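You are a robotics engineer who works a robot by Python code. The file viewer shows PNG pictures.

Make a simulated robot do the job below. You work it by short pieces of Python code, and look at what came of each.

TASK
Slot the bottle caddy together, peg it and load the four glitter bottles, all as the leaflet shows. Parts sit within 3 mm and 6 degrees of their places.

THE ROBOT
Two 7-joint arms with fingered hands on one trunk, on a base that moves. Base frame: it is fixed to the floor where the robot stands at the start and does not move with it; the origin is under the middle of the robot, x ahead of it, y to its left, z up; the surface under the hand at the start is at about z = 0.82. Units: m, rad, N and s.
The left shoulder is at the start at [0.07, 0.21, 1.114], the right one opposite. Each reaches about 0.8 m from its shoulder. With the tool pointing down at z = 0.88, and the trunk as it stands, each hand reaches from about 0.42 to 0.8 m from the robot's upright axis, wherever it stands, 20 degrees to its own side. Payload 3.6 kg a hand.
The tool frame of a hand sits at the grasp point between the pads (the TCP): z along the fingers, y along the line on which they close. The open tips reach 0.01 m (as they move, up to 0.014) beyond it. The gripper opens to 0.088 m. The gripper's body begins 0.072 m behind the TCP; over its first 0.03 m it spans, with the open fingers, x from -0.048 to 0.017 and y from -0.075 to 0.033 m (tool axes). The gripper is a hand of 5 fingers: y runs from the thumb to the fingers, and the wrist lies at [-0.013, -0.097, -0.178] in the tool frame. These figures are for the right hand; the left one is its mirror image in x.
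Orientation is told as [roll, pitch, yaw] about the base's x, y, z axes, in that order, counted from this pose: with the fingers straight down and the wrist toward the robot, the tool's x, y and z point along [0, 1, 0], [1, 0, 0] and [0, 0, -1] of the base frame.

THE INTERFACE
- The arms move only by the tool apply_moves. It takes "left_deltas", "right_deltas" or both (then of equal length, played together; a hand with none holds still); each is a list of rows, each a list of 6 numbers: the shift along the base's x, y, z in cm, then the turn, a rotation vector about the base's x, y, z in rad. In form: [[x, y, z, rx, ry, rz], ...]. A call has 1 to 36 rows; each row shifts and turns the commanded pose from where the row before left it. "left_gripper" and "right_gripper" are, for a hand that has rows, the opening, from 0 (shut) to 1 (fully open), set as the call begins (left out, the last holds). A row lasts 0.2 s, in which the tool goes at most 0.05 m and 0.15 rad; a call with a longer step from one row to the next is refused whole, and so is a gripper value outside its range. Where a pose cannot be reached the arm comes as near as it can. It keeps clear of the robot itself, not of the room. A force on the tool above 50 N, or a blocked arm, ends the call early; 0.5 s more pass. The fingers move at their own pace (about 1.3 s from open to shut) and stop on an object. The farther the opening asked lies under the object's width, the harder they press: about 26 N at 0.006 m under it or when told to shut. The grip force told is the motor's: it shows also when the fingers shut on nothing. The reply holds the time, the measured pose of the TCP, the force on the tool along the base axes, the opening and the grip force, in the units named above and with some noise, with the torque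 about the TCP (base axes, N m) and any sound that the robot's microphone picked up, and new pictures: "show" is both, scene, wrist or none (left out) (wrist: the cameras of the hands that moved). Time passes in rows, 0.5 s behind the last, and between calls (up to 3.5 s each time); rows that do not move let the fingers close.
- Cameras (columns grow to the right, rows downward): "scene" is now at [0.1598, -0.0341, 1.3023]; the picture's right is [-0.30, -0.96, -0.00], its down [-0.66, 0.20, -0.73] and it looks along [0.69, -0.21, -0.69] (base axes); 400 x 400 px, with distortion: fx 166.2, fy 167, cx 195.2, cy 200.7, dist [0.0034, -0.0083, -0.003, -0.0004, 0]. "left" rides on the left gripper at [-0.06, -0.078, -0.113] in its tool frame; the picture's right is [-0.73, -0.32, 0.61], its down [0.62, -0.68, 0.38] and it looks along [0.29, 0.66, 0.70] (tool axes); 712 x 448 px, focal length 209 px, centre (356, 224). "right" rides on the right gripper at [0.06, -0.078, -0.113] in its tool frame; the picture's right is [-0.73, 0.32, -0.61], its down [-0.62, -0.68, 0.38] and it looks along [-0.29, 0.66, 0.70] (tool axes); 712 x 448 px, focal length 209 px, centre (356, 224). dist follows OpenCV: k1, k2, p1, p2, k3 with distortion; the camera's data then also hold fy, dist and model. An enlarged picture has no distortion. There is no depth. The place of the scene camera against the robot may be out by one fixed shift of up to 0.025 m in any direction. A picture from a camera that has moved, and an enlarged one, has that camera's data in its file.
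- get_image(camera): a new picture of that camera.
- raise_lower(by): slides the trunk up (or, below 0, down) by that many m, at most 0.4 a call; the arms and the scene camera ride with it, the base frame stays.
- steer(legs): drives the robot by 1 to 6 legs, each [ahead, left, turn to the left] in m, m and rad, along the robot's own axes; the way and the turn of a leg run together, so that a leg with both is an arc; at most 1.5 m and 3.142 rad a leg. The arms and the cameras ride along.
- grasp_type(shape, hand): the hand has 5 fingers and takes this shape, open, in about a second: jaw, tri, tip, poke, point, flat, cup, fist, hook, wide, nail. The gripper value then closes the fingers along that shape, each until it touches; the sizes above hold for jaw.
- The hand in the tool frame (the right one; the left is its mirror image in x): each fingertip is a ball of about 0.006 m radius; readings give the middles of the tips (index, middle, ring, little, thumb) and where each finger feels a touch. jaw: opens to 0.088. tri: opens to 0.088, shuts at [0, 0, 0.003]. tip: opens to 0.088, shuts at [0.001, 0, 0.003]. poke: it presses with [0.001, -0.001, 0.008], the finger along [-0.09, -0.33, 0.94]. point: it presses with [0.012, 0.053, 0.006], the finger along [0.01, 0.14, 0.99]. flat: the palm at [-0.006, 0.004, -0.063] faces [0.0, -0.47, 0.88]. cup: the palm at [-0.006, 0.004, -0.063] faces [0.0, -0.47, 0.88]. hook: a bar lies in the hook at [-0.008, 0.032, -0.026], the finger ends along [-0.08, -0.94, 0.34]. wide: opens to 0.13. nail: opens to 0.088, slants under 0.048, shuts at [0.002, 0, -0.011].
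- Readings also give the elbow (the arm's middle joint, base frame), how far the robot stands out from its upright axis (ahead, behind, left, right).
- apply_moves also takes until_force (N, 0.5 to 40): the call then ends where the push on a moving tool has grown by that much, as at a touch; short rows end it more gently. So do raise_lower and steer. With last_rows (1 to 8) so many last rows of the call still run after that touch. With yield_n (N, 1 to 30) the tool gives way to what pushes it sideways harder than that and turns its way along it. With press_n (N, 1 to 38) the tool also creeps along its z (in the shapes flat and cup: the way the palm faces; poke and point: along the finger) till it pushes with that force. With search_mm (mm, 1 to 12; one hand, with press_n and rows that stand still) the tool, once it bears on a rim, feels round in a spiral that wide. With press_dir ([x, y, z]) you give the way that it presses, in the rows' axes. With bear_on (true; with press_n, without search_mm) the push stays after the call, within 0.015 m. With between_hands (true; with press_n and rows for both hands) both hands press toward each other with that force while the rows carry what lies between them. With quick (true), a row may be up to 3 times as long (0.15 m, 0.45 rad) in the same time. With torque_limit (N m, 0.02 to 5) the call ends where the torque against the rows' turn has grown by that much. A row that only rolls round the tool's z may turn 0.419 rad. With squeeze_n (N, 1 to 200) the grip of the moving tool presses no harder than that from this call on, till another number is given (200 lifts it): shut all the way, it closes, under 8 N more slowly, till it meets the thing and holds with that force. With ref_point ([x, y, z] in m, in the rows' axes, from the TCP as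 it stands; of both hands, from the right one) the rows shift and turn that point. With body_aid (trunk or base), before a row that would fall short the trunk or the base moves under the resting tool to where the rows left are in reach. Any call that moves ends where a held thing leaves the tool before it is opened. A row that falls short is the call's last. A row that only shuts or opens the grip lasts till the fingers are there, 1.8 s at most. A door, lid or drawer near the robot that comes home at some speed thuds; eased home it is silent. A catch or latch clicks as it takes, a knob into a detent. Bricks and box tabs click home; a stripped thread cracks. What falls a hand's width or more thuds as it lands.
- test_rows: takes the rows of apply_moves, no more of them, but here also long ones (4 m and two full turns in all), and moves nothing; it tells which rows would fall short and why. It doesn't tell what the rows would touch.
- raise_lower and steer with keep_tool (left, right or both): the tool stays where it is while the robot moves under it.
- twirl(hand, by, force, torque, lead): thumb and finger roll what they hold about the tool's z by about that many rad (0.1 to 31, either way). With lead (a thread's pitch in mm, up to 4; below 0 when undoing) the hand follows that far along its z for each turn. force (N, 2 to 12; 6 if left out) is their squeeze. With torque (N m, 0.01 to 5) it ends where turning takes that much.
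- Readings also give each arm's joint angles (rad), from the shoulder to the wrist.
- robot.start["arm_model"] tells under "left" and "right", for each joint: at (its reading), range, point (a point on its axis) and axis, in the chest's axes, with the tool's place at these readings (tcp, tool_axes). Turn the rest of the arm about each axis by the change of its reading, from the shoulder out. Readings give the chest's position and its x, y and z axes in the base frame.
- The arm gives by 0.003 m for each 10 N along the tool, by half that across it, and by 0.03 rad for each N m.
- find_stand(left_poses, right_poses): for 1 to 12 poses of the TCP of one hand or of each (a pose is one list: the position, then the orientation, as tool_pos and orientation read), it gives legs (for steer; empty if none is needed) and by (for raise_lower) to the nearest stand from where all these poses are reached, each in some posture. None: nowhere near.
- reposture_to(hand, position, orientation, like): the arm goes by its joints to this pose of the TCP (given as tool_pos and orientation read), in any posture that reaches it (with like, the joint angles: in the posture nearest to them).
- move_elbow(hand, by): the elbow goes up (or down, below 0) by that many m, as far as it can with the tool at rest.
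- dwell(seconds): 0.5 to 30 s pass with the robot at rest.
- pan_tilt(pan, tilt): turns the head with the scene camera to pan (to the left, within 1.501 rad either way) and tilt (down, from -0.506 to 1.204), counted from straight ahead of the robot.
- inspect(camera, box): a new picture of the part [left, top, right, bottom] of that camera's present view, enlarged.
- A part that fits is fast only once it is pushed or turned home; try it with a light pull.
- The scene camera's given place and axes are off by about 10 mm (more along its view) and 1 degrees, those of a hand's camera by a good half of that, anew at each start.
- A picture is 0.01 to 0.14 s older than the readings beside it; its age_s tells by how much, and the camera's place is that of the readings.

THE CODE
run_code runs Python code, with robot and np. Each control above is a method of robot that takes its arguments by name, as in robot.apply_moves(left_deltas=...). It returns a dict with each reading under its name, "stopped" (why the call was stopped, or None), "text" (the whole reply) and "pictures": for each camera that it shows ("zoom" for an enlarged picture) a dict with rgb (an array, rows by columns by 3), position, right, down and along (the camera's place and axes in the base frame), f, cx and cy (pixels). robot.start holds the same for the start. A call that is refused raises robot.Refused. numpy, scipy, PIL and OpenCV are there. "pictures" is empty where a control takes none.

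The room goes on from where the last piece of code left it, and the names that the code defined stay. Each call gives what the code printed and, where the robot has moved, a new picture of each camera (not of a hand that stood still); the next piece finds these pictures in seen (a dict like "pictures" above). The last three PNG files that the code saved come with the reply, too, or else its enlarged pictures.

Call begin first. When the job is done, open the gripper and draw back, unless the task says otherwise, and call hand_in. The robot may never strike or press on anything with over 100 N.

Request:
begin()

```text
The code runs in /workdir/runs/start0.
time: 0.0
left_tool_pos: [0.5263, 0.0697, 1.1221]
left_orientation: [0.002, 0.001, 0.002]
left_force: [-0.2, 0.2, -0.4]
left_wrist_torque: [0.01, 0.01, 0.01]
left_finger_gap: 0.0875
left_gripper_force: 0.0
left_shape: jaw
left_fingertips: [[-0.0056, 0.0491, 0.0017], [0.0094, 0.0501, 0.0026], [0.0234, 0.05, -0.0001], [0.0355, 0.0484, -0.0162], [-0.0005, -0.0499, 0.0012]]
left_joint angles: [2.175, 0.546, -1.719, 1.777, 1.499, -1.412, 1.239]
left_elbow: [0.3006, 0.3453, 1.2652]
right_tool_pos: [0.4585, -0.3335, 1.1331]
right_orientation: [0.001, 0.001, 0.0]
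right_force: [0.3, 0.0, 0.3]
right_wrist_torque: [0.01, -0.03, 0.05]
right_finger_gap: 0.0876
right_gripper_force: 0.1
right_shape: jaw
right_fingertips: [[0.0053, 0.0494, 0.0021], [-0.0084, 0.0501, 0.0034], [-0.0232, 0.0499, 0.0007], [-0.0359, 0.0481, -0.0157], [-0.0005, -0.0499, 0.0003]]
right_joint angles: [0.0, 2.094, 0.349, 1.986, 1.834, -1.089, 0.607]
right_elbow: [0.0974, -0.4718, 1.2745]
trunk travel left (down, up): [-0.65, 0.29]
robot x, y, heading: [-0.0022, -0.0034, 0.002]
stands out: [0.59, 0.267, 0.409, 0.55]
chest position: [0.0035, -0.0013, 1.113]
chest axes: [[1.0, 0.0, -0.0023], [0.0, 1.0, 0.0009], [0.0023, -0.0009, 1.0]]
head pan, tilt: [-0.3, 0.757]
at 0 s; pictures: scene, right, left
```

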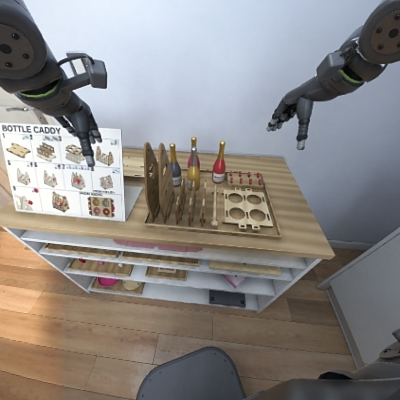

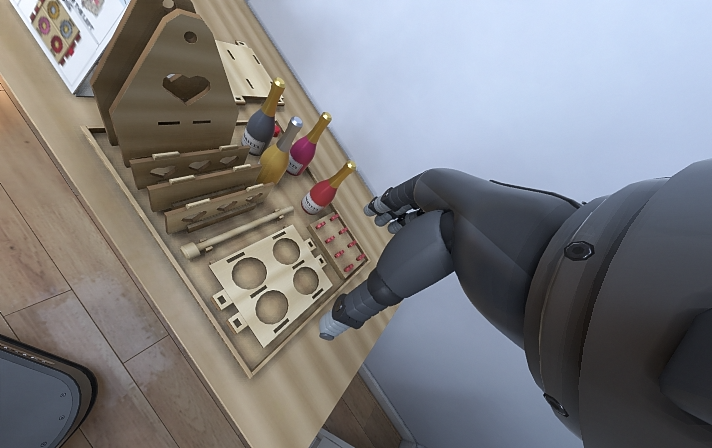

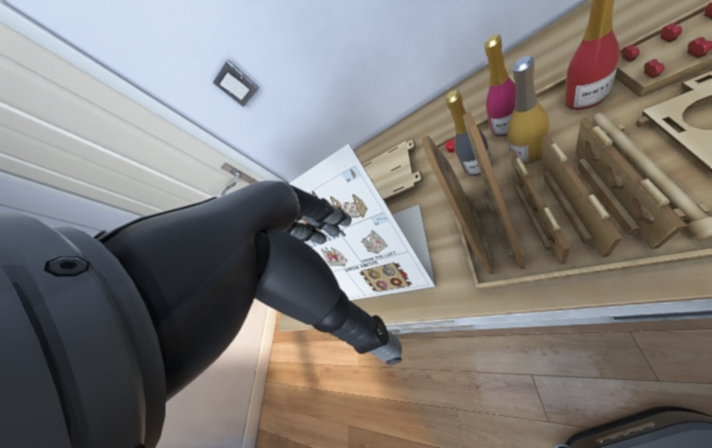

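```python
import time
print(robot.start.keys())
print(robot.start['arm_model'])
r=robot.inspect(camera='scene',box=[0,110,130,240])
print(r['text'])
r=robot.inspect(camera='scene',box=[110,120,290,260])
print(r['pictures']['zoom']['rgb'].shape)
```

```text
dict_keys(['stopped', 'text', 'time', 'left_tool_pos', 'left_orientation', 'left_force', 'left_wrist_torque', 'left_finger_gap', 'left_gripper_force', 'left_shape', 'left_fingertips', 'left_joint angles', 'left_elbow', 'right_tool_pos', 'right_orientation', 'right_force', 'right_wrist_torque', 'right_finger_gap', 'right_gripper_force', 'right_shape', 'right_fingertips', 'right_joint angles', 'right_elbow', 'trunk travel left (down, up)', 'robot x, y, heading', 'stands out', 'chest position', 'chest axes', 'head pan, tilt', 'pictures', 'arm_model'])
{'left': {'at': [2.17451, 0.54681, -1.7195, 1.7764, 1.49889, -1.4118, 1.23883], 'range': [[-1.15192, 2.96706], [-0.40143, 2.56563], [-2.56563, 2.56563], [0.03491, 2.51327], [-2.86234, 2.86234], [-1.41372, 1.41372], [-3.00197, 3.00197]], 'point': [[0.0674, 0.1433, 0.0002], [0.0674, 0.2112, 0.0001], [0.132, 0.2591, 0.0449], [0.2975, 0.3463, 0.1543], [0.3535, 0.2692, 0.1756], [0.4234, 0.0844, 0.1893], [0.4566, 0.0844, 0.1454]], 'axis': [[0.0, -1.0, 0.0009], [-0.5697, 0.0007, 0.8219], [-0.702, -0.5204, -0.4862], [0.5001, 0.1258, -0.8568], [-0.353, 0.9331, -0.0691], [-0.7527, -0.3271, -0.5713], [-0.6045, -0.0001, 0.7966]], 'slides': [False, False, False, False, False, False, False], 'tcp': [0.5209, 0.0718, 0.0118], 'tool_axes': [[-0.0011, 1.0, -0.0007], [1.0, 0.0011, 0.0034], [0.0034, -0.0007, -1.0]]}, 'right': {'at': [-0.0007, 2.09387, 0.34924, 1.98636, 1.83452, -1.08891, 0.60772], 'range': [[-1.15192, 2.96706], [-0.40143, 2.56563], [-2.56563, 2.56563], [0.03491, 2.51327], [-2.86234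, 2.86234], [-1.41372, 1.41372], [-3.00197, 3.00197]], 'point': [[0.0674, -0.1414, 0.0004], [0.0674, -0.2093, 0.0005], [0.0673, -0.289, 0.0465], [0.0945, -0.47, 0.1626], [0.1856, -0.4439, 0.186], [0.3558, -0.3436, 0.2], [0.3891, -0.3436, 0.1562]], 'axis': [[0.0, -1.0, 0.0009], [-1.0, 0.0, -0.0016], [-0.0008, -0.8659, 0.5002], [-0.3435, 0.47, 0.8131], [0.8595, 0.5062, 0.0705], [0.4549, -0.8206, 0.346], [0.6048, -0.0005, -0.7964]], 'slides': [False, False, False, False, False, False, False], 'tcp': [0.4534, -0.3311, 0.0225], 'tool_axes': [[-0.0002, 1.0, -0.0007], [1.0, 0.0002, 0.0038], [0.0038, -0.0007, -1.0]]}}
3.01 times; it has an f, cx and cy of its own
(400, 400, 3)
at 0 s; pictures: 002_zoom.png, 003_zoom.png
```

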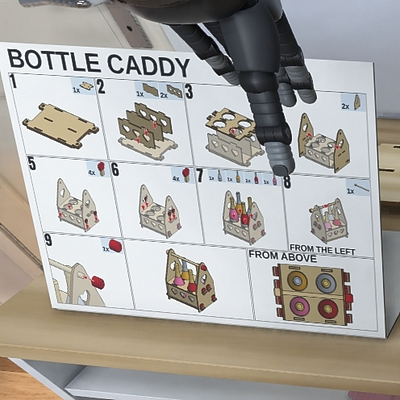

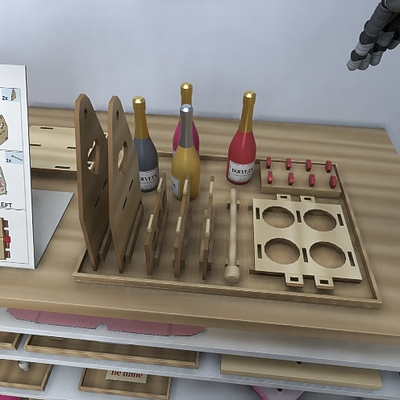

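```python
r=robot.apply_moves(left_deltas=[[0,0,3,0,0,0]]*2)
print(r['text'])
from PIL import Image
def zoom(cam,box,name=None,scale=2):
    r=robot.inspect(camera=cam,box=[int(b) for b in box])
    p=r['pictures']['zoom']
    if name:
        im=Image.fromarray(p['rgb'])
        im=im.resize((int(im.width*scale),int(im.height*scale)),Image.LANCZOS)
        im.save(name)
    return p
zoom('scene',[0,120,64,184],'a.png')
zoom('scene',[58,120,124,186],'b.png')
zoom('scene',[0,160,66,226],'c.png')
```

```text
time: 1.9
left_tool_pos: [0.524, 0.0711, 1.1846]
left_orientation: [0.002, 0.001, 0.002]
left_force: [-0.9, -0.1, 0.5]
left_wrist_torque: [0.01, 0.04, -0.03]
left_finger_gap: 0.0875
left_gripper_force: 0.0
left_shape: jaw
left_fingertips: [[-0.0056, 0.0491, 0.0017], [0.0094, 0.0501, 0.0026], [0.0234, 0.05, -0.0001], [0.0355, 0.0484, -0.0162], [-0.0005, -0.0499, 0.0012]]
left_joint angles: [2.389, 0.483, -1.85, 1.632, 1.712, -1.367, 1.112]
left_elbow: [0.2715, 0.326, 1.3152]
right_tool_pos: [0.4587, -0.3336, 1.1333]
right_orientation: [0.001, 0.001, 0.0]
right_force: [0.7, 0.0, -0.5]
right_wrist_torque: [0.0, -0.01, 0.04]
right_finger_gap: 0.0876
right_gripper_force: 0.1
right_shape: jaw
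right_fingertips: [[0.0053, 0.0494, 0.0021], [-0.0084, 0.0501, 0.0034], [-0.0232, 0.0499, 0.0007], [-0.0359, 0.0481, -0.0157], [-0.0005, -0.0499, 0.0003]]
right_joint angles: [-0.003, 2.094, 0.351, 1.983, 1.838, -1.089, 0.606]
right_elbow: [0.1004, -0.4693, 1.2735]
left joints allow a turn about the tool's z of: [1.571, -0.873]
trunk travel left (down, up): [-0.65, 0.29]
robot x, y, heading: [-0.0022, -0.0034, 0.002]
stands out: [0.589, 0.267, 0.398, 0.55]
chest position: [0.0033, -0.0012, 1.1128]
chest axes: [[1.0, 0.0, -0.0022], [0.0, 1.0, 0.0008], [0.0022, -0.0008, 1.0]]
head pan, tilt: [-0.3, 0.757]
at 2 s; pictures: scene, left, a.png, b.png, c.png
```

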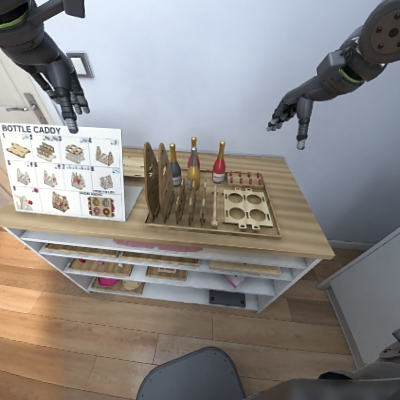

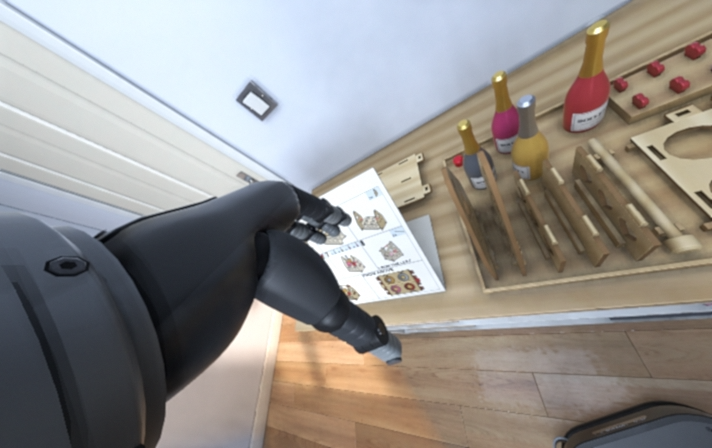

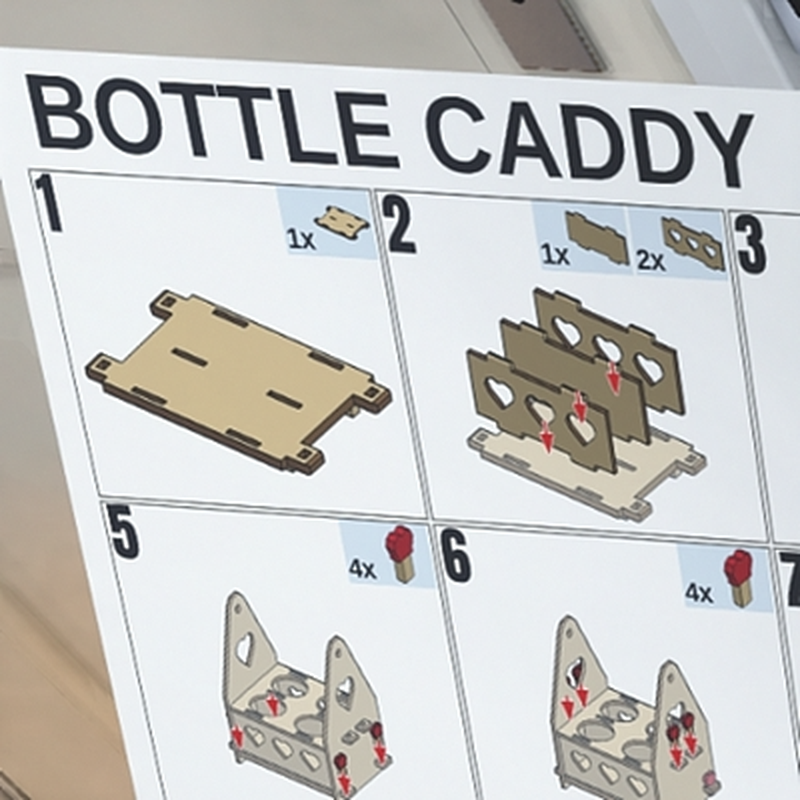

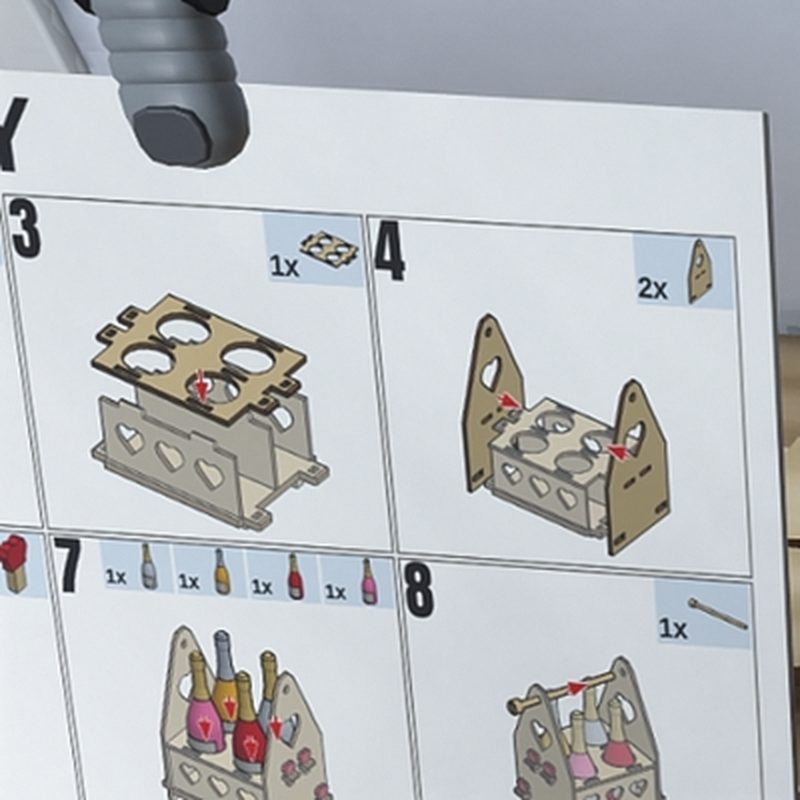

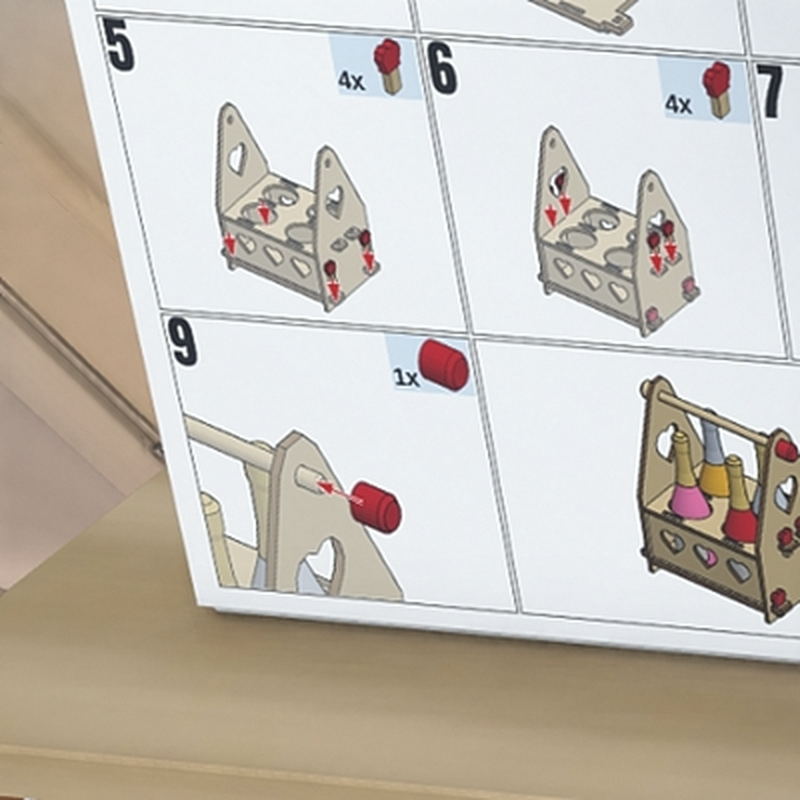

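```python
zoom('scene',[60,160,126,226],'a.png')
zoom('scene',[82,188,122,222],'b.png')
zoom('scene',[62,162,98,196],'c.png')
```

```text
at 2 s; pictures: a.png, b.png, c.png
```

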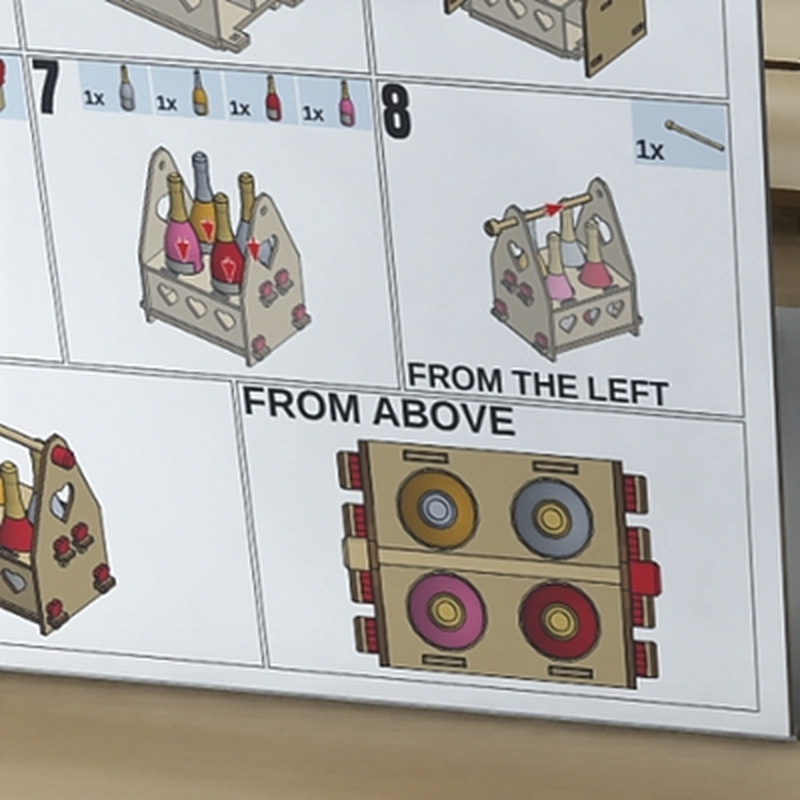

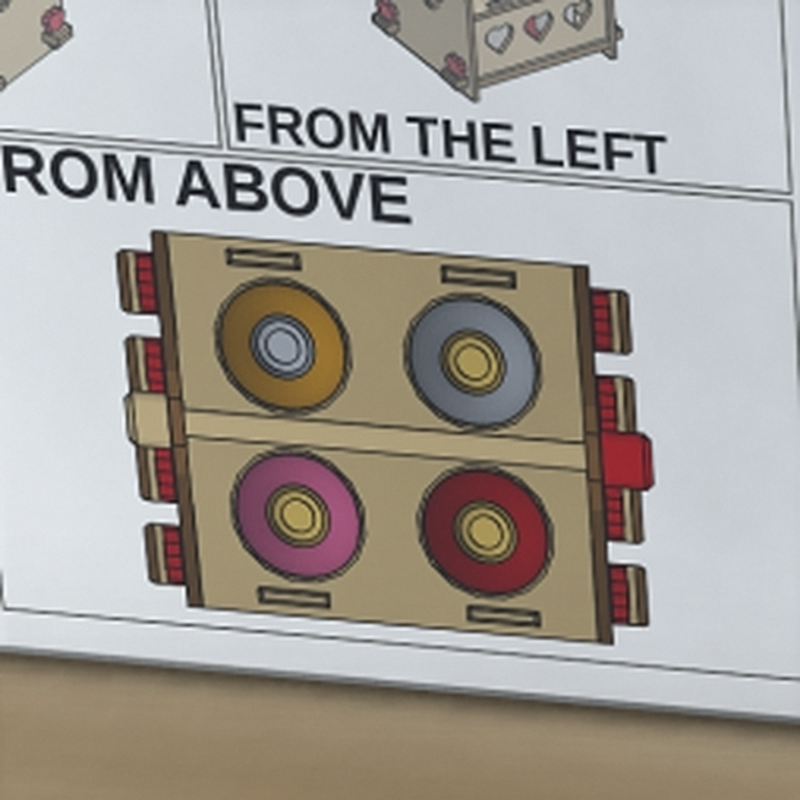

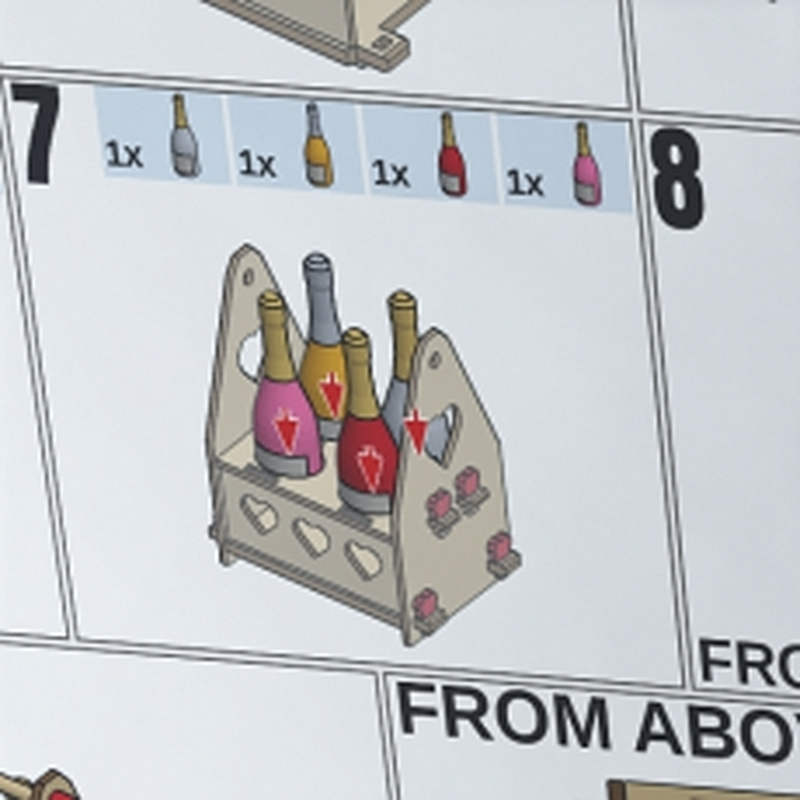

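```python
zoom('scene',[115,135,185,205],'a.png')
zoom('scene',[140,160,220,240],'b.png')
zoom('scene',[205,160,285,240],'c.png')
for k,p in seen.items(): print(k,{a:b for a,b in p.items() if a!='rgb'})
```

```text
scene {'position': array([ 0.1596, -0.0341,  1.3022]), 'right': array([-2.955e-01, -9.553e-01, -2.000e-04]), 'down': array([-0.6576,  0.2035, -0.7254]), 'along': array([ 0.693 , -0.2142, -0.6884]), 'f': 166.2, 'cx': 195.2, 'cy': 200.7, 'fy': 167.0, 'dist': array([ 0.0034, -0.0083, -0.003 , -0.0004,  0.    ]), 'model': 'radial', 'age_s': 0.087}
right {'position': array([ 0.3813, -0.273 ,  1.2469]), 'right': array([ 0.3249, -0.7266,  0.6053]), 'down': array([-0.6816, -0.6237, -0.3827]), 'along': array([ 0.6556, -0.2882, -0.6979]), 'f': 208.9, 'cx': 356.0, 'cy': 224.0, 'age_s': 0.092}
left {'position': array([0.4466, 0.0116, 1.2967]), 'right': array([-0.3238, -0.7251, -0.6078]), 'down': array([-0.6827,  0.6238, -0.3805]), 'along': array([ 0.655 ,  0.2918, -0.697 ]), 'f': 208.9, 'cx': 356.0, 'cy': 224.0, 'age_s': 0.09}
at 2 s; pictures: a.png, b.png, c.png
```

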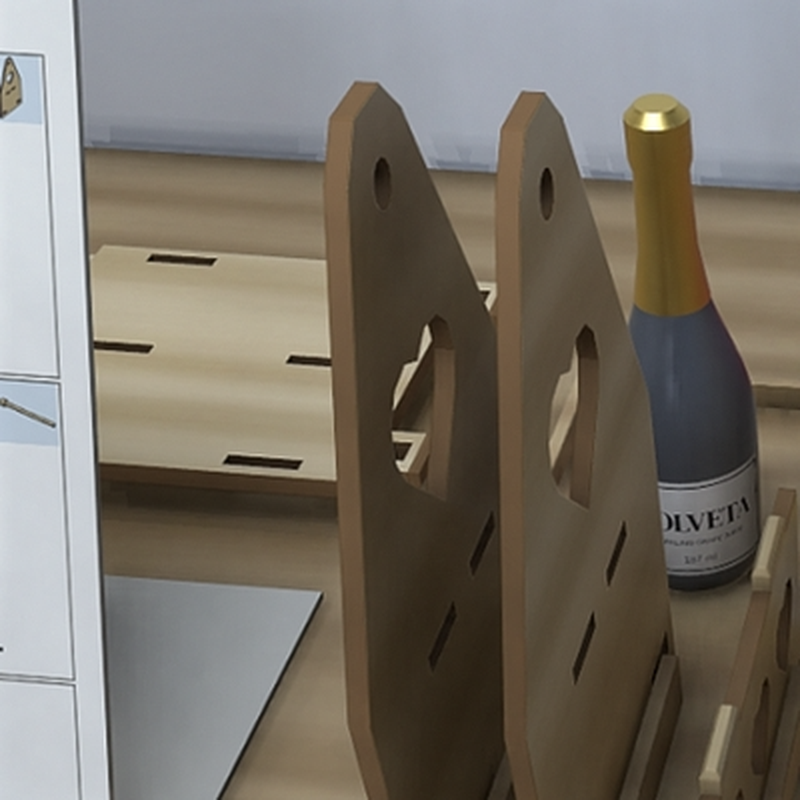

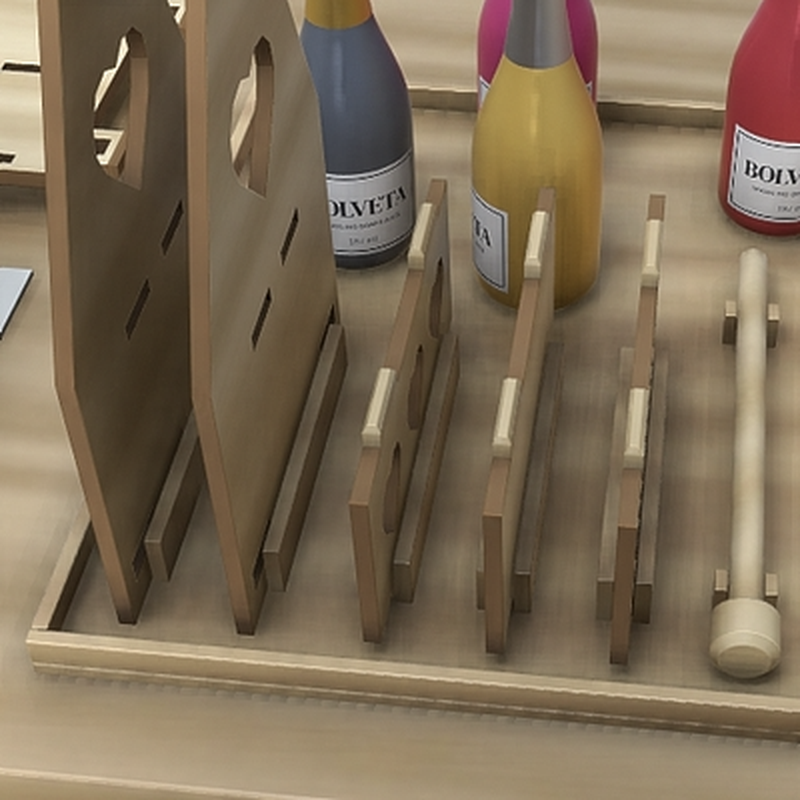

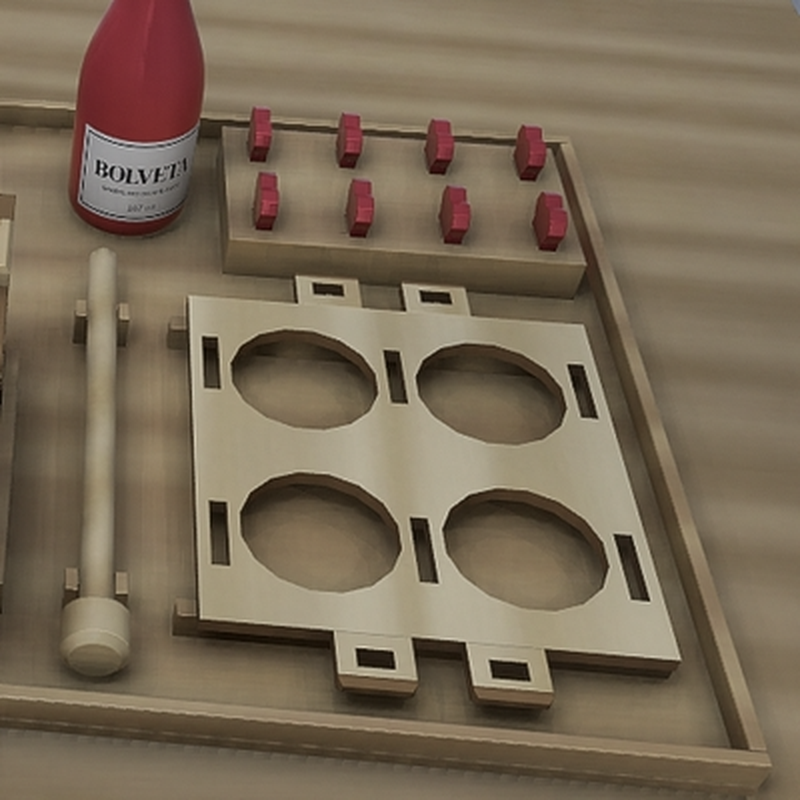

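```python
open('/workdir/h.py','w').write('''
import numpy as np, cv2
from PIL import Image, ImageDraw
from scipy.spatial.transform import Rotation as Rot
R0=np.array([[0,1,0],[1,0,0],[0,0,-1.]]).T
def o2R(o): return Rot.from_euler('xyz',o).as_matrix()@R0
def R2o(R): return Rot.from_matrix(R@R0.T).as_euler('xyz')
def camR(p): return np.array([p['right'],p['down'],p['along']],float).T
def Kmat(p): return np.array([[p['f'],0,p['cx']],[0,p.get('fy',p['f']),p['cy']],[0,0,1.]])
def ray(p,u,v):
    if 'dist' in p and p['dist'] is not None:
        q=cv2.undistortPoints(np.array([[[u,v]]],float),Kmat(p),np.array(p['dist'],float))[0,0]
    else: q=[(u-p['cx'])/p['f'],(v-p['cy'])/p.get('fy',p['f'])]
    d=camR(p)@np.array([q[0],q[1],1.]); return np.array(p['position'],float),d/np.linalg.norm(d)
def onz(p,u,v,z):
    o,d=ray(p,u,v); return o+d*(z-o[2])/d[2]
def onplane(p,u,v,P,n):
    o,d=ray(p,u,v); return o+d*np.dot(np.array(P)-o,n)/np.dot(d,n)
def proj(p,X):
    X=np.atleast_2d(np.array(X,float)); c=(X-np.array(p['position']))@camR(p)
    if 'dist' in p and p['dist'] is not None:
        return cv2.projectPoints(c.reshape(-1,1,3),np.zeros(3),np.zeros(3),Kmat(p),np.array(p['dist'],float))[0][:,0]
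    return np.stack([p['cx']+p['f']*c[:,0]/c[:,2],p['cy']+p.get('fy',p['f'])*c[:,1]/c[:,2]],1)
def tri(obs):
    A=np.zeros((3,3));b=np.zeros(3);rs=[]
    for p,u,v in obs:
        o,d=ray(p,u,v);M=np.eye(3)-np.outer(d,d);A+=M;b+=M@o;rs.append((o,M))
    X=np.linalg.solve(A,b); return X,[round(float(np.linalg.norm(M@(X-o)))*1000,1) for o,M in rs]
''')
exec(open('/workdir/h.py').read())
np.set_printoptions(precision=4,suppress=True,linewidth=160)
S0=dict(robot.start['pictures'])
p=S0['scene']
for n,(u,v) in dict(tabFR=(335,257),tabBR=(285,157),trayFL=(144,224),trayFR=(281,237),trayBR=(261,173),leafBR=(126,220),leafBL=(16,211),leaffoot=(144,186)).items(): print(n,onz(p,u,v,0.82))
r=robot.pan_tilt(pan=0.3,tilt=0.757)
print(r['text'])
```

```text
tabFR [ 0.2722 -0.5251  0.82  ]
tabBR [ 0.8397 -0.7895  0.82  ]
trayFL [0.5823 0.0322 0.82  ]
trayFR [ 0.3854 -0.412   0.82  ]
trayBR [ 0.7404 -0.5647  0.82  ]
leafBR [0.6214 0.0952 0.82  ]
leafBL [0.7957 0.5138 0.82  ]
leaffoot [0.8092 0.0137 0.82  ]
time: 3.2
left_tool_pos: [0.524, 0.0712, 1.1845]
left_orientation: [0.002, 0.001, 0.002]
left_force: [-0.2, -0.2, 0.2]
left_wrist_torque: [0.0, 0.01, 0.0]
left_finger_gap: 0.0875
left_gripper_force: 0.1
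left_shape: jaw
left_fingertips: [[-0.0056, 0.0491, 0.0017], [0.0094, 0.0501, 0.0026], [0.0234, 0.05, -0.0001], [0.0355, 0.0484, -0.0162], [-0.0005, -0.0499, 0.0012]]
left_joint angles: [2.388, 0.485, -1.85, 1.632, 1.712, -1.368, 1.112]
left_elbow: [0.2715, 0.326, 1.3152]
right_tool_pos: [0.4588, -0.3337, 1.1333]
right_orientation: [0.001, 0.001, 0.0]
right_force: [0.2, -0.7, -0.2]
right_wrist_torque: [-0.01, -0.04, 0.03]
right_finger_gap: 0.0876
right_gripper_force: 0.1
right_shape: jaw
right_fingertips: [[0.0053, 0.0494, 0.0021], [-0.0084, 0.0501, 0.0034], [-0.0232, 0.0499, 0.0007], [-0.0359, 0.0481, -0.0157], [-0.0005, -0.0499, 0.0003]]
right_joint angles: [-0.003, 2.094, 0.351, 1.983, 1.838, -1.089, 0.606]
right_elbow: [0.1004, -0.4693, 1.2735]
trunk travel left (down, up): [-0.65, 0.29]
robot x, y, heading: [-0.0022, -0.0034, 0.002]
stands out: [0.589, 0.267, 0.398, 0.55]
chest position: [0.0034, -0.0013, 1.1128]
chest axes: [[1.0, 0.0, -0.0022], [0.0, 1.0, 0.0009], [0.0022, -0.0009, 1.0]]
head pan, tilt: [0.298, 0.757]
at 3 s; pictures: scene
```

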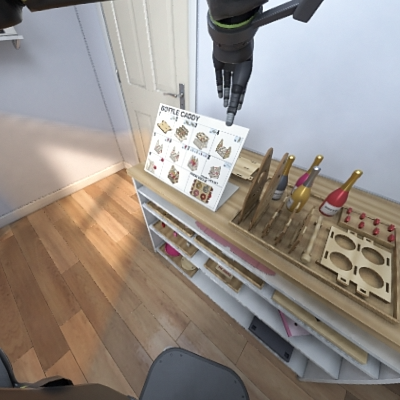

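```python
S1=dict(seen)
sc,rt,lf=S0['scene'],S0['right'],S0['left']
print('trayFR',tri([(sc,281,237),(rt,250,378)]))
print('trayFL',tri([(sc,144,224),(lf,476,287),(rt,82,127)]))
print('leafTR',tri([(sc,121,129),(lf,348,144)]))
print('leafBR',tri([(sc,126,220),(lf,435,286),(rt,73,94)]))
print('red top',tri([(sc,222.5,142),(rt,351,164)]))
print('gold top',tri([(sc,194,146),(rt,297,121),(lf,524,62)]))
r=robot.pan_tilt(pan=-0.3,tilt=0.9)
zoom('left',[330,120,470,240],'a.png')
```

```text
trayFR (array([ 0.3765, -0.3938,  0.8413]), [1.7, 1.7])
trayFL (array([0.5455, 0.0252, 0.8493]), [8.6, 10.0, 8.4])
leafTR (array([0.6036, 0.019 , 1.1496]), [3.3, 3.3])
leafBR (array([0.5839, 0.0821, 0.8432]), [12.1, 10.5, 10.5])
red top (array([ 0.6856, -0.3035,  1.0357]), [5.4, 5.4])
gold top (array([ 0.6855, -0.1929,  1.0232]), [16.2, 7.0, 12.6])
at 5 s; pictures: scene, a.png
```

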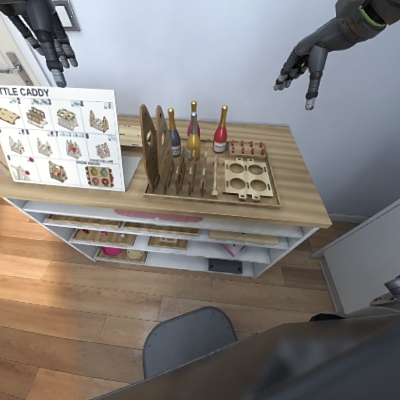

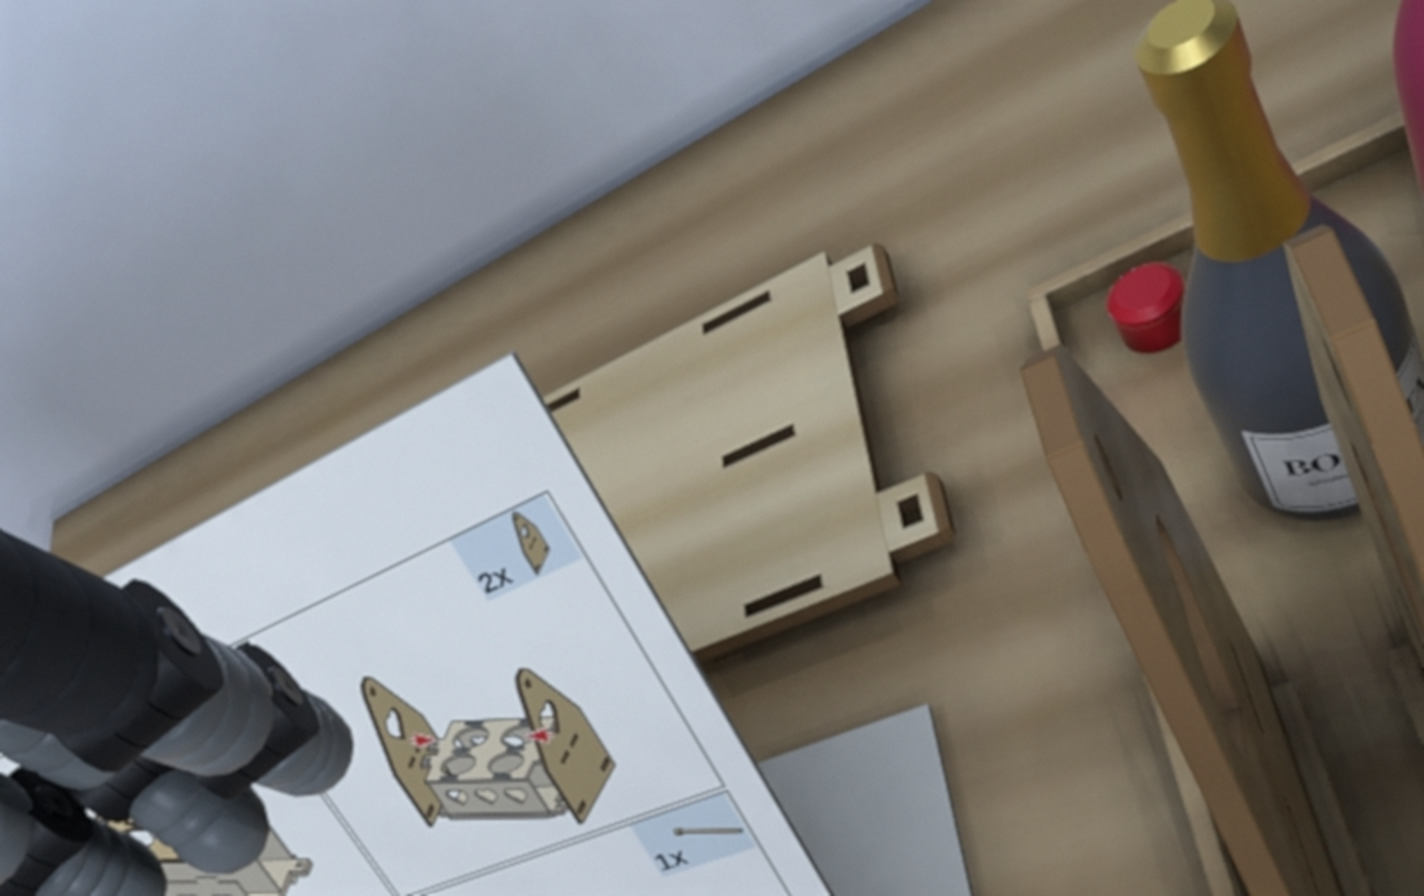

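```python
def brief(r,hands=('left','right')):
    s=f"t={r['time']} stop={r['stopped']} base={r['robot x, y, heading']} chest_z={r['chest position'][2]}"
    for h in hands:
        s+=f"\n {h}: p={r[h+'_tool_pos']} o={r[h+'_orientation']} F={r[h+'_force']} T={r[h+'_wrist_torque']} gap={r[h+'_finger_gap']} gf={r[h+'_gripper_force']} el={r[h+'_elbow']} q={r[h+'_joint angles']}"
    print(s)
r=robot.raise_lower(by=0.2); brief(r)
r=robot.steer(legs=[[0,0,-0.42]]); brief(r)
r=robot.pan_tilt(pan=0.2,tilt=0.9); print(r['text'])
```

```text
t=7.8 stop=None base=[-0.0022, -0.0034, 0.002] chest_z=1.3117
 left: p=[0.5255, 0.0704, 1.3849] o=[0.002, 0.001, 0.002] F=[0.8, 0.5, -0.2] T=[-0.01, 0.0, 0.01] gap=0.0875 gf=0.0 el=[0.2685, 0.3295, 1.5115] q=[2.391, 0.482, -1.848, 1.627, 1.717, -1.37, 1.108]
 right: p=[0.4598, -0.3341, 1.3343] o=[0.001, 0.001, 0.0] F=[0.4, 0.3, 0.2] T=[-0.03, 0.0, -0.02] gap=0.0876 gf=0.1 el=[0.0993, -0.4733, 1.474] q=[-0.002, 2.096, 0.354, 1.981, 1.841, -1.094, 0.604]
t=9.6 stop=None base=[-0.002, 0.0014, -0.419] chest_z=1.3117
 left: p=[0.5092, -0.1482, 1.3839] o=[0.003, 0.003, -0.417] F=[-1.5, -0.3, -0.4] T=[0.02, 0.0, 0.0] gap=0.0875 gf=0.0 el=[0.3806, 0.1891, 1.5133] q=[2.391, 0.482, -1.848, 1.625, 1.717, -1.372, 1.107]
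 right: p=[0.2851, -0.4893, 1.3336] o=[0.002, 0.003, -0.417] F=[-0.3, 1.1, 0.3] T=[0.01, -0.02, 0.0] gap=0.0876 gf=0.2 el=[-0.1, -0.4704, 1.474] q=[-0.002, 2.096, 0.356, 1.981, 1.841, -1.094, 0.604]
time: 10.9
left_tool_pos: [0.5091, -0.1471, 1.3853]
left_orientation: [0.003, 0.002, -0.417]
left_force: [0.7, 1.0, 0.7]
left_wrist_torque: [0.0, 0.02, -0.01]
left_finger_gap: 0.0875
left_gripper_force: 0.1
left_shape: jaw
left_fingertips: [[-0.0056, 0.0491, 0.0017], [0.0094, 0.0501, 0.0026], [0.0234, 0.05, -0.0001], [0.0355, 0.0484, -0.0162], [-0.0005, -0.0499, 0.0012]]
left_joint angles: [2.391, 0.482, -1.847, 1.625, 1.717, -1.372, 1.107]
left_elbow: [0.3796, 0.1887, 1.5149]
right_tool_pos: [0.284, -0.49, 1.3341]
right_orientation: [0.002, 0.003, -0.417]
right_force: [-0.9, 1.0, 0.6]
right_wrist_torque: [0.03, -0.02, 0.02]
right_finger_gap: 0.0876
right_gripper_force: 0.0
right_shape: jaw
right_fingertips: [[0.0053, 0.0494, 0.0021], [-0.0084, 0.0501, 0.0034], [-0.0232, 0.0499, 0.0007], [-0.0359, 0.0481, -0.0157], [-0.0005, -0.0499, 0.0003]]
right_joint angles: [-0.002, 2.096, 0.354, 1.981, 1.841, -1.094, 0.604]
right_elbow: [-0.1, -0.4704, 1.474]
trunk travel left (down, up): [-0.847, 0.093]
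robot x, y, heading: [-0.002, 0.0014, -0.419]
stands out: [0.589, 0.267, 0.397, 0.55]
chest position: [0.0027, -0.0023, 1.3109]
chest axes: [[0.9137, -0.4064, -0.0023], [0.4064, 0.9137, 0.0009], [0.0017, -0.0017, 1.0]]
head pan, tilt: [0.199, 0.901]
at 11 s; pictures: scene, right, left
```

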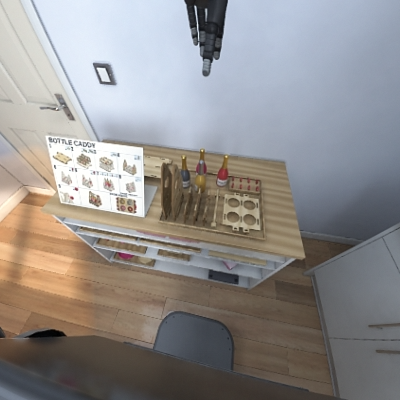

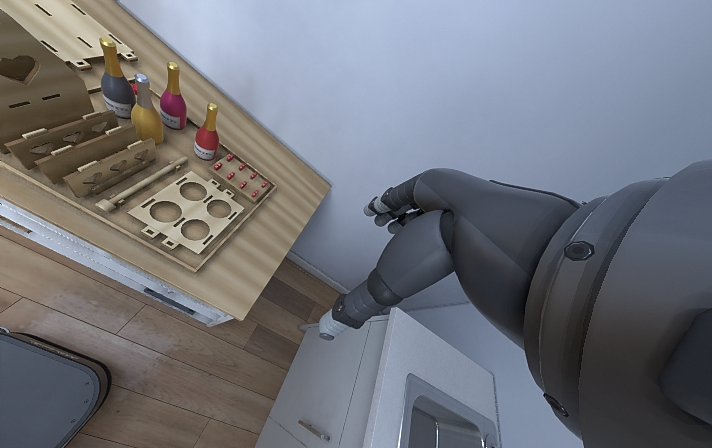

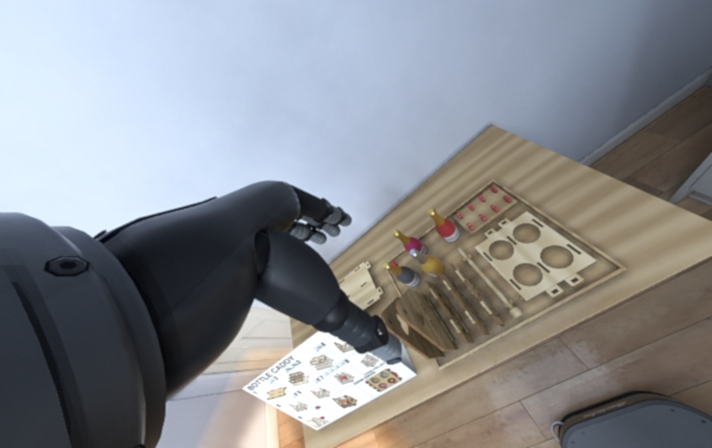

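```python
open('/workdir/m.py','w').write('''
import pickle,os
TH=-0.42
RT=Rot.from_euler('z',TH).as_matrix()   # table frame -> base frame
def W(p): return RT@np.array(p,float)
def T(p): return np.array(p,float)@RT
def rv(v): return Rot.from_rotvec(np.array(v,float)).as_matrix()
def Rx(a): return rv([np.radians(a),0,0])
def Ry(a): return rv([0,np.radians(a),0])
def Rz(a): return rv([0,0,np.radians(a)])
def ori(yaw=0,pitch=0,roll=0): return Rz(yaw)@Ry(pitch)@Rx(roll)@R0   # in table frame, degrees
def upd(r):
    global L
    if 'left_tool_pos' in r: L=r
    return r
def pose(h,r=None):
    r=r or L
    return T(r[h+'_tool_pos']), RT.T@o2R(r[h+'_orientation'])
def ypr(R): return np.degrees(R2o(R))[::-1]
def br(r=None,hands=('left','right')):
    r=r or L
    b=r['robot x, y, heading']; bt=T([b[0],b[1],0])
    s=f"t={r['time']} stop={r['stopped']} baseT=({bt[0]:.3f},{bt[1]:.3f},{np.degrees(b[2]-TH):.1f}) chest_z={r['chest position'][2]}"
    if isinstance(hands,str): hands=[hands]
    for h in hands:
        p,R=pose(h,r)
        s+=f"\\n {h}: p={p} ypr={ypr(R).round(1)} F={T(r[h+'_force']).round(1)} M={T(r[h+'_wrist_torque']).round(2)} gap={r[h+'_finger_gap']} gf={r[h+'_gripper_force']} el={T(r[h+'_elbow']).round(3)} q={np.round(r[h+'_joint angles'],2)}"
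    known=('time','left_','right_','trunk travel','robot x','stands out','chest ','head pan','left joints allow','right joints allow')
    for ln in r['text'].split('\\n'):
        if not ln.startswith(known) or 'touch' in ln or 'mean' in ln: s+='\\n  | '+ln
    print(s)
def mkrows(p0,Ra,wps,step=0.03,astep=0.12):
    rows=[]
    for p1,Rb in wps:
        p1=p0 if p1 is None else np.array(p1,float); Rb=Ra if Rb is None else Rb
        d=p1-p0; w=Rot.from_matrix(Rb@Ra.T).as_rotvec()
        n=max(1,int(np.ceil(max(np.linalg.norm(d)/step,np.linalg.norm(w)/astep)-1e-9)))
        rows+=[list(W(d)*100/n)+list(W(w)/n)]*n
        p0,Ra=p1,Rb
    return [[float(x) for x in r] for r in rows]
def test(h,wps):
    p0,Ra=pose(h); rows=mkrows(p0,Ra,wps,step=9,astep=2)
    r=robot.test_rows(**{h+'_deltas':rows}); return r['text']
def path(h,wps,step=0.03,astep=0.12,grip=None,quiet=False,**kw):
    p0,Ra=pose(h); rows=mkrows(p0,Ra,wps,step,astep)
    for i in range(0,len(rows),36):
        a={h+'_deltas':rows[i:i+36]}; a.update(kw)
        if grip is not None: a[h+'_gripper']=grip
        r=upd(robot.apply_moves(**a))
        if r['stopped']: break
    if not quiet: br(r,h)
    return r
def go(h,p=None,R=None,**kw): return path(h,[(p,R)],**kw)
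def rel(h,d,w=(0,0,0),n=None,step=0.02,grip=None,quiet=False,tail=0,**kw):
    d=np.array(d,float); w=np.array(w,float)
    n=n or max(1,int(np.ceil(max(np.linalg.norm(d)/step,np.linalg.norm(w)/0.1)-1e-9)))
    rows=[[float(x) for x in list(W(d)*100/n)+list(W(w)/n)]]*n+[[0.]*6]*tail
    a={h+'_deltas':rows}; a.update(kw)
    if grip is not None: a[h+'_gripper']=grip
    r=upd(robot.apply_moves(**a))
    if not quiet: br(r,h)
    return r
def raw(p):
    q={k:v for k,v in p.items()}
    return q
def shot(cam,box=None):
    r=robot.get_image(camera=cam) if box is None else robot.inspect(camera=cam,box=[int(round(b)) for b in box])
    p=dict(r['pictures'][cam if box is None else 'zoom']); p['cam']=cam
    return p
''')
exec(open('/workdir/m.py').read())
upd(r); br()
r=robot.get_image(camera='right'); print(r.keys(), r['text'])
r=robot.inspect(camera='right',box=[0,0,356,224]); print(r.keys(), r['text']); print({k:v for k,v in r['pictures']['zoom'].items() if k!='rgb'}); print({k:v for k,v in seen['right'].items() if k!='rgb'})
print(test('right',[([0.55,-0.05,1.3],ori())]))
```

```text
t=10.9 stop=None baseT=(-0.002,0.000,0.1) chest_z=1.3109
 left: p=[0.5248 0.0733 1.3853] ypr=[0.2 0.1 0.2] F=[0.2 1.2 0.7] M=[-0.01  0.02 -0.01] gap=0.0875 gf=0.1 el=[0.27  0.327 1.515] q=[ 2.39  0.48 -1.85  1.62  1.72 -1.37  1.11]
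 right: p=[ 0.4591 -0.3316  1.3341] ypr=[0.2 0.2 0.1] F=[-1.2  0.5  0.6] M=[ 0.04 -0.01  0.02] gap=0.0876 gf=0.0 el=[ 0.101 -0.47   1.474] q=[-0.    2.1   0.35  1.98  1.84 -1.09  0.6 ]
dict_keys(['stopped', 'text', 'taken', 'pictures']) taken
dict_keys(['stopped', 'text', '2.00 times; it has an f, cx and cy of its own', 'pictures']) 2.00 times; it has an f, cx and cy of its own
{'position': array([ 0.2388, -0.4042,  1.4469]), 'right': array([ 0.0001, -0.797 ,  0.6041]), 'down': array([-0.8767, -0.2905, -0.3832]), 'along': array([ 0.4809, -0.5296, -0.6988]), 'f': 417.8, 'cx': 712.0, 'cy': 448.0, 'age_s': 0.094}
{'position': array([ 0.2388, -0.4042,  1.4469]), 'right': array([ 0.0001, -0.797 ,  0.6041]), 'down': array([-0.8767, -0.2905, -0.3832]), 'along': array([ 0.4809, -0.5296, -0.6988]), 'f': 208.9, 'cx': 356.0, 'cy': 224.0, 'age_s': 0.094}
right hand would fall short: row 1 (row 1: joint 2, 6 at its end (1 is at the shoulder); short by 0.034 m and 0.0 rad; another posture of the arm reaches the last pose; with body_aid the robot looks for a place from which the rows are in reach)
right fingertips at the last pose, as now bent (base frame): [[0.527, -0.285, 1.298], [0.523, -0.298, 1.297], [0.517, -0.31, 1.3], [0.51, -0.321, 1.316], [0.435, -0.249, 1.299]]
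at 11 s; pictures: scene, 025_zoom.png
```

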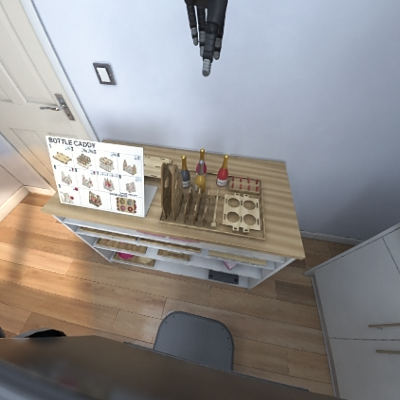

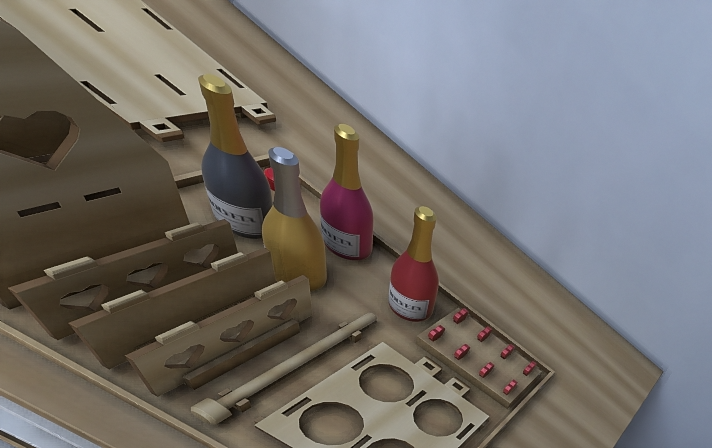

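```python
open('/workdir/k.py','w').write('''
from scipy.optimize import least_squares
AM=robot.start['arm_model']
def fkc(h,q):
    m=AM[h]; R=np.eye(3); t=np.zeros(3); pts=[];ax=[]
    for i in range(7):
        a=np.array(m['axis'][i]); a=a/np.linalg.norm(a); p=np.array(m['point'][i])
        pts.append(R@p+t); ax.append(R@a)
        th=q[i]-m['at'][i]; K=np.array([[0,-a[2],a[1]],[a[2],0,-a[0]],[-a[1],a[0],0]])
        Ri=np.eye(3)+np.sin(th)*K+(1-np.cos(th))*K@K
        t=t+R@(p-Ri@p); R=R@Ri
    return R@np.array(m['tcp'])+t, R@np.array(m['tool_axes']).T, np.array(pts), np.array(ax)
def chest(r=None):
    r=r or L
    return T(r['chest position']), RT.T@np.array(r['chest axes']).T
def stand(u,v,yaw,z): return np.array([u,v,z])+Rz(yaw)@np.array([0.0055,0.002,0]), Rz(yaw)
def fk(h,q,C=None):
    c,Rc=C or chest(); p,R,pts,ax=fkc(h,q)
    return c+Rc@p, Rc@R, c+pts@Rc.T
def ik(h,p,R,q0,C=None,it=60,margin=0.03):
    c,Rc=C or chest(); pt=Rc.T@(np.array(p)-c); Rt=Rc.T@R
    rg=np.array(AM[h]['range']); lo=rg[:,0]+margin; hi=rg[:,1]-margin
    q=np.clip(np.array(q0,float),lo,hi)
    for k in range(it):
        pp,RR,pts,ax=fkc(h,q)
        e=np.r_[pt-pp,0.2*Rot.from_matrix(Rt@RR.T).as_rotvec()]
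        if np.linalg.norm(e)<2e-4: break
        J=np.vstack([np.cross(ax,pp-pts).T,0.2*ax.T]); free=np.ones(7,bool)
        for _ in range(3):
            Jf=J*free; dq=Jf.T@np.linalg.solve(Jf@Jf.T+1e-4*np.eye(6),e)
            bad=((q<=lo+1e-9)&(dq<0))|((q>=hi-1e-9)&(dq>0))
            if not bad.any(): break
            free&=~bad
        s=np.abs(dq).max()
        if s>0.4: dq*=0.4/s
        q=np.clip(q+dq,lo,hi)
    return q,np.linalg.norm(e)
def iks(h,p,R,C=None,n=16,seed=0,margin=0.03):
    rg=np.array(AM[h]['range']); g=np.random.default_rng(seed); out=[]
    for i in range(n):
        q0=np.array([g.uniform(0,2.4),g.uniform(0.1,1.8),g.uniform(-1.8,0.5),g.uniform(.8,2),g.uniform(0,2.5),g.uniform(-1.2,.5),g.uniform(-1,1.5)])
        q,e=ik(h,p,R,q0,C,margin=margin)
        if e<1e-3: out.append((float(np.min(np.minimum(q-rg[:,0],rg[:,1]-q))),q))
    out.sort(key=lambda x:-x[0]); return out
''')
exec(open('/workdir/k.py').read())
for h in ['left','right']:
    p,R,pts=fk(h,L[h+'_joint angles']); print(p,pose(h)[0],ypr(R)); print(pts)
CAL=[]
def cap(cams=('left','right','scene')):
    r=upd(robot.dwell(seconds=0.5))
    for c in cams:
        p=shot(c); p['L']={k:v for k,v in r.items() if k not in('pictures','text')}; CAL.append(p)
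cap()
print(test('right',[([0.55,-0.15,1.25],ori())]))
print(test('left',[([0.6,0.15,1.3],ori())]))
```

```text
[0.5229 0.0731 1.3857] [0.5248 0.0733 1.3853] [0.1546 0.0128 0.0779]
[[0.0706 0.1424 1.3111]
 [0.0705 0.2103 1.311 ]
 [0.126  0.2531 1.3707]
 [0.2703 0.328  1.514 ]
 [0.3327 0.2586 1.5428]
 [0.426  0.0852 1.5636]
 [0.4591 0.0853 1.5196]]
[ 0.4572 -0.3314  1.3339] [ 0.4591 -0.3316  1.3341] [0.0804 0.0338 0.0523]
[[ 0.071  -0.1423  1.311 ]
 [ 0.0711 -0.2102  1.3111]
 [ 0.0713 -0.2898  1.3572]
 [ 0.0991 -0.4706  1.4735]
 [ 0.1902 -0.4445  1.4972]
 [ 0.3604 -0.3443  1.5118]
 [ 0.3935 -0.3442  1.4678]]
every row is in reach
right fingertips at the last pose, as now bent (base frame): [[0.487, -0.376, 1.248], [0.482, -0.389, 1.247], [0.476, -0.402, 1.25], [0.469, -0.413, 1.266], [0.394, -0.34, 1.249]]
every row is in reach
left fingertips at the last pose, as now bent (base frame): [[0.651, -0.134, 1.298], [0.658, -0.122, 1.297], [0.664, -0.109, 1.299], [0.667, -0.096, 1.315], [0.563, -0.089, 1.298]]
at 11 s; pictures: scene
```

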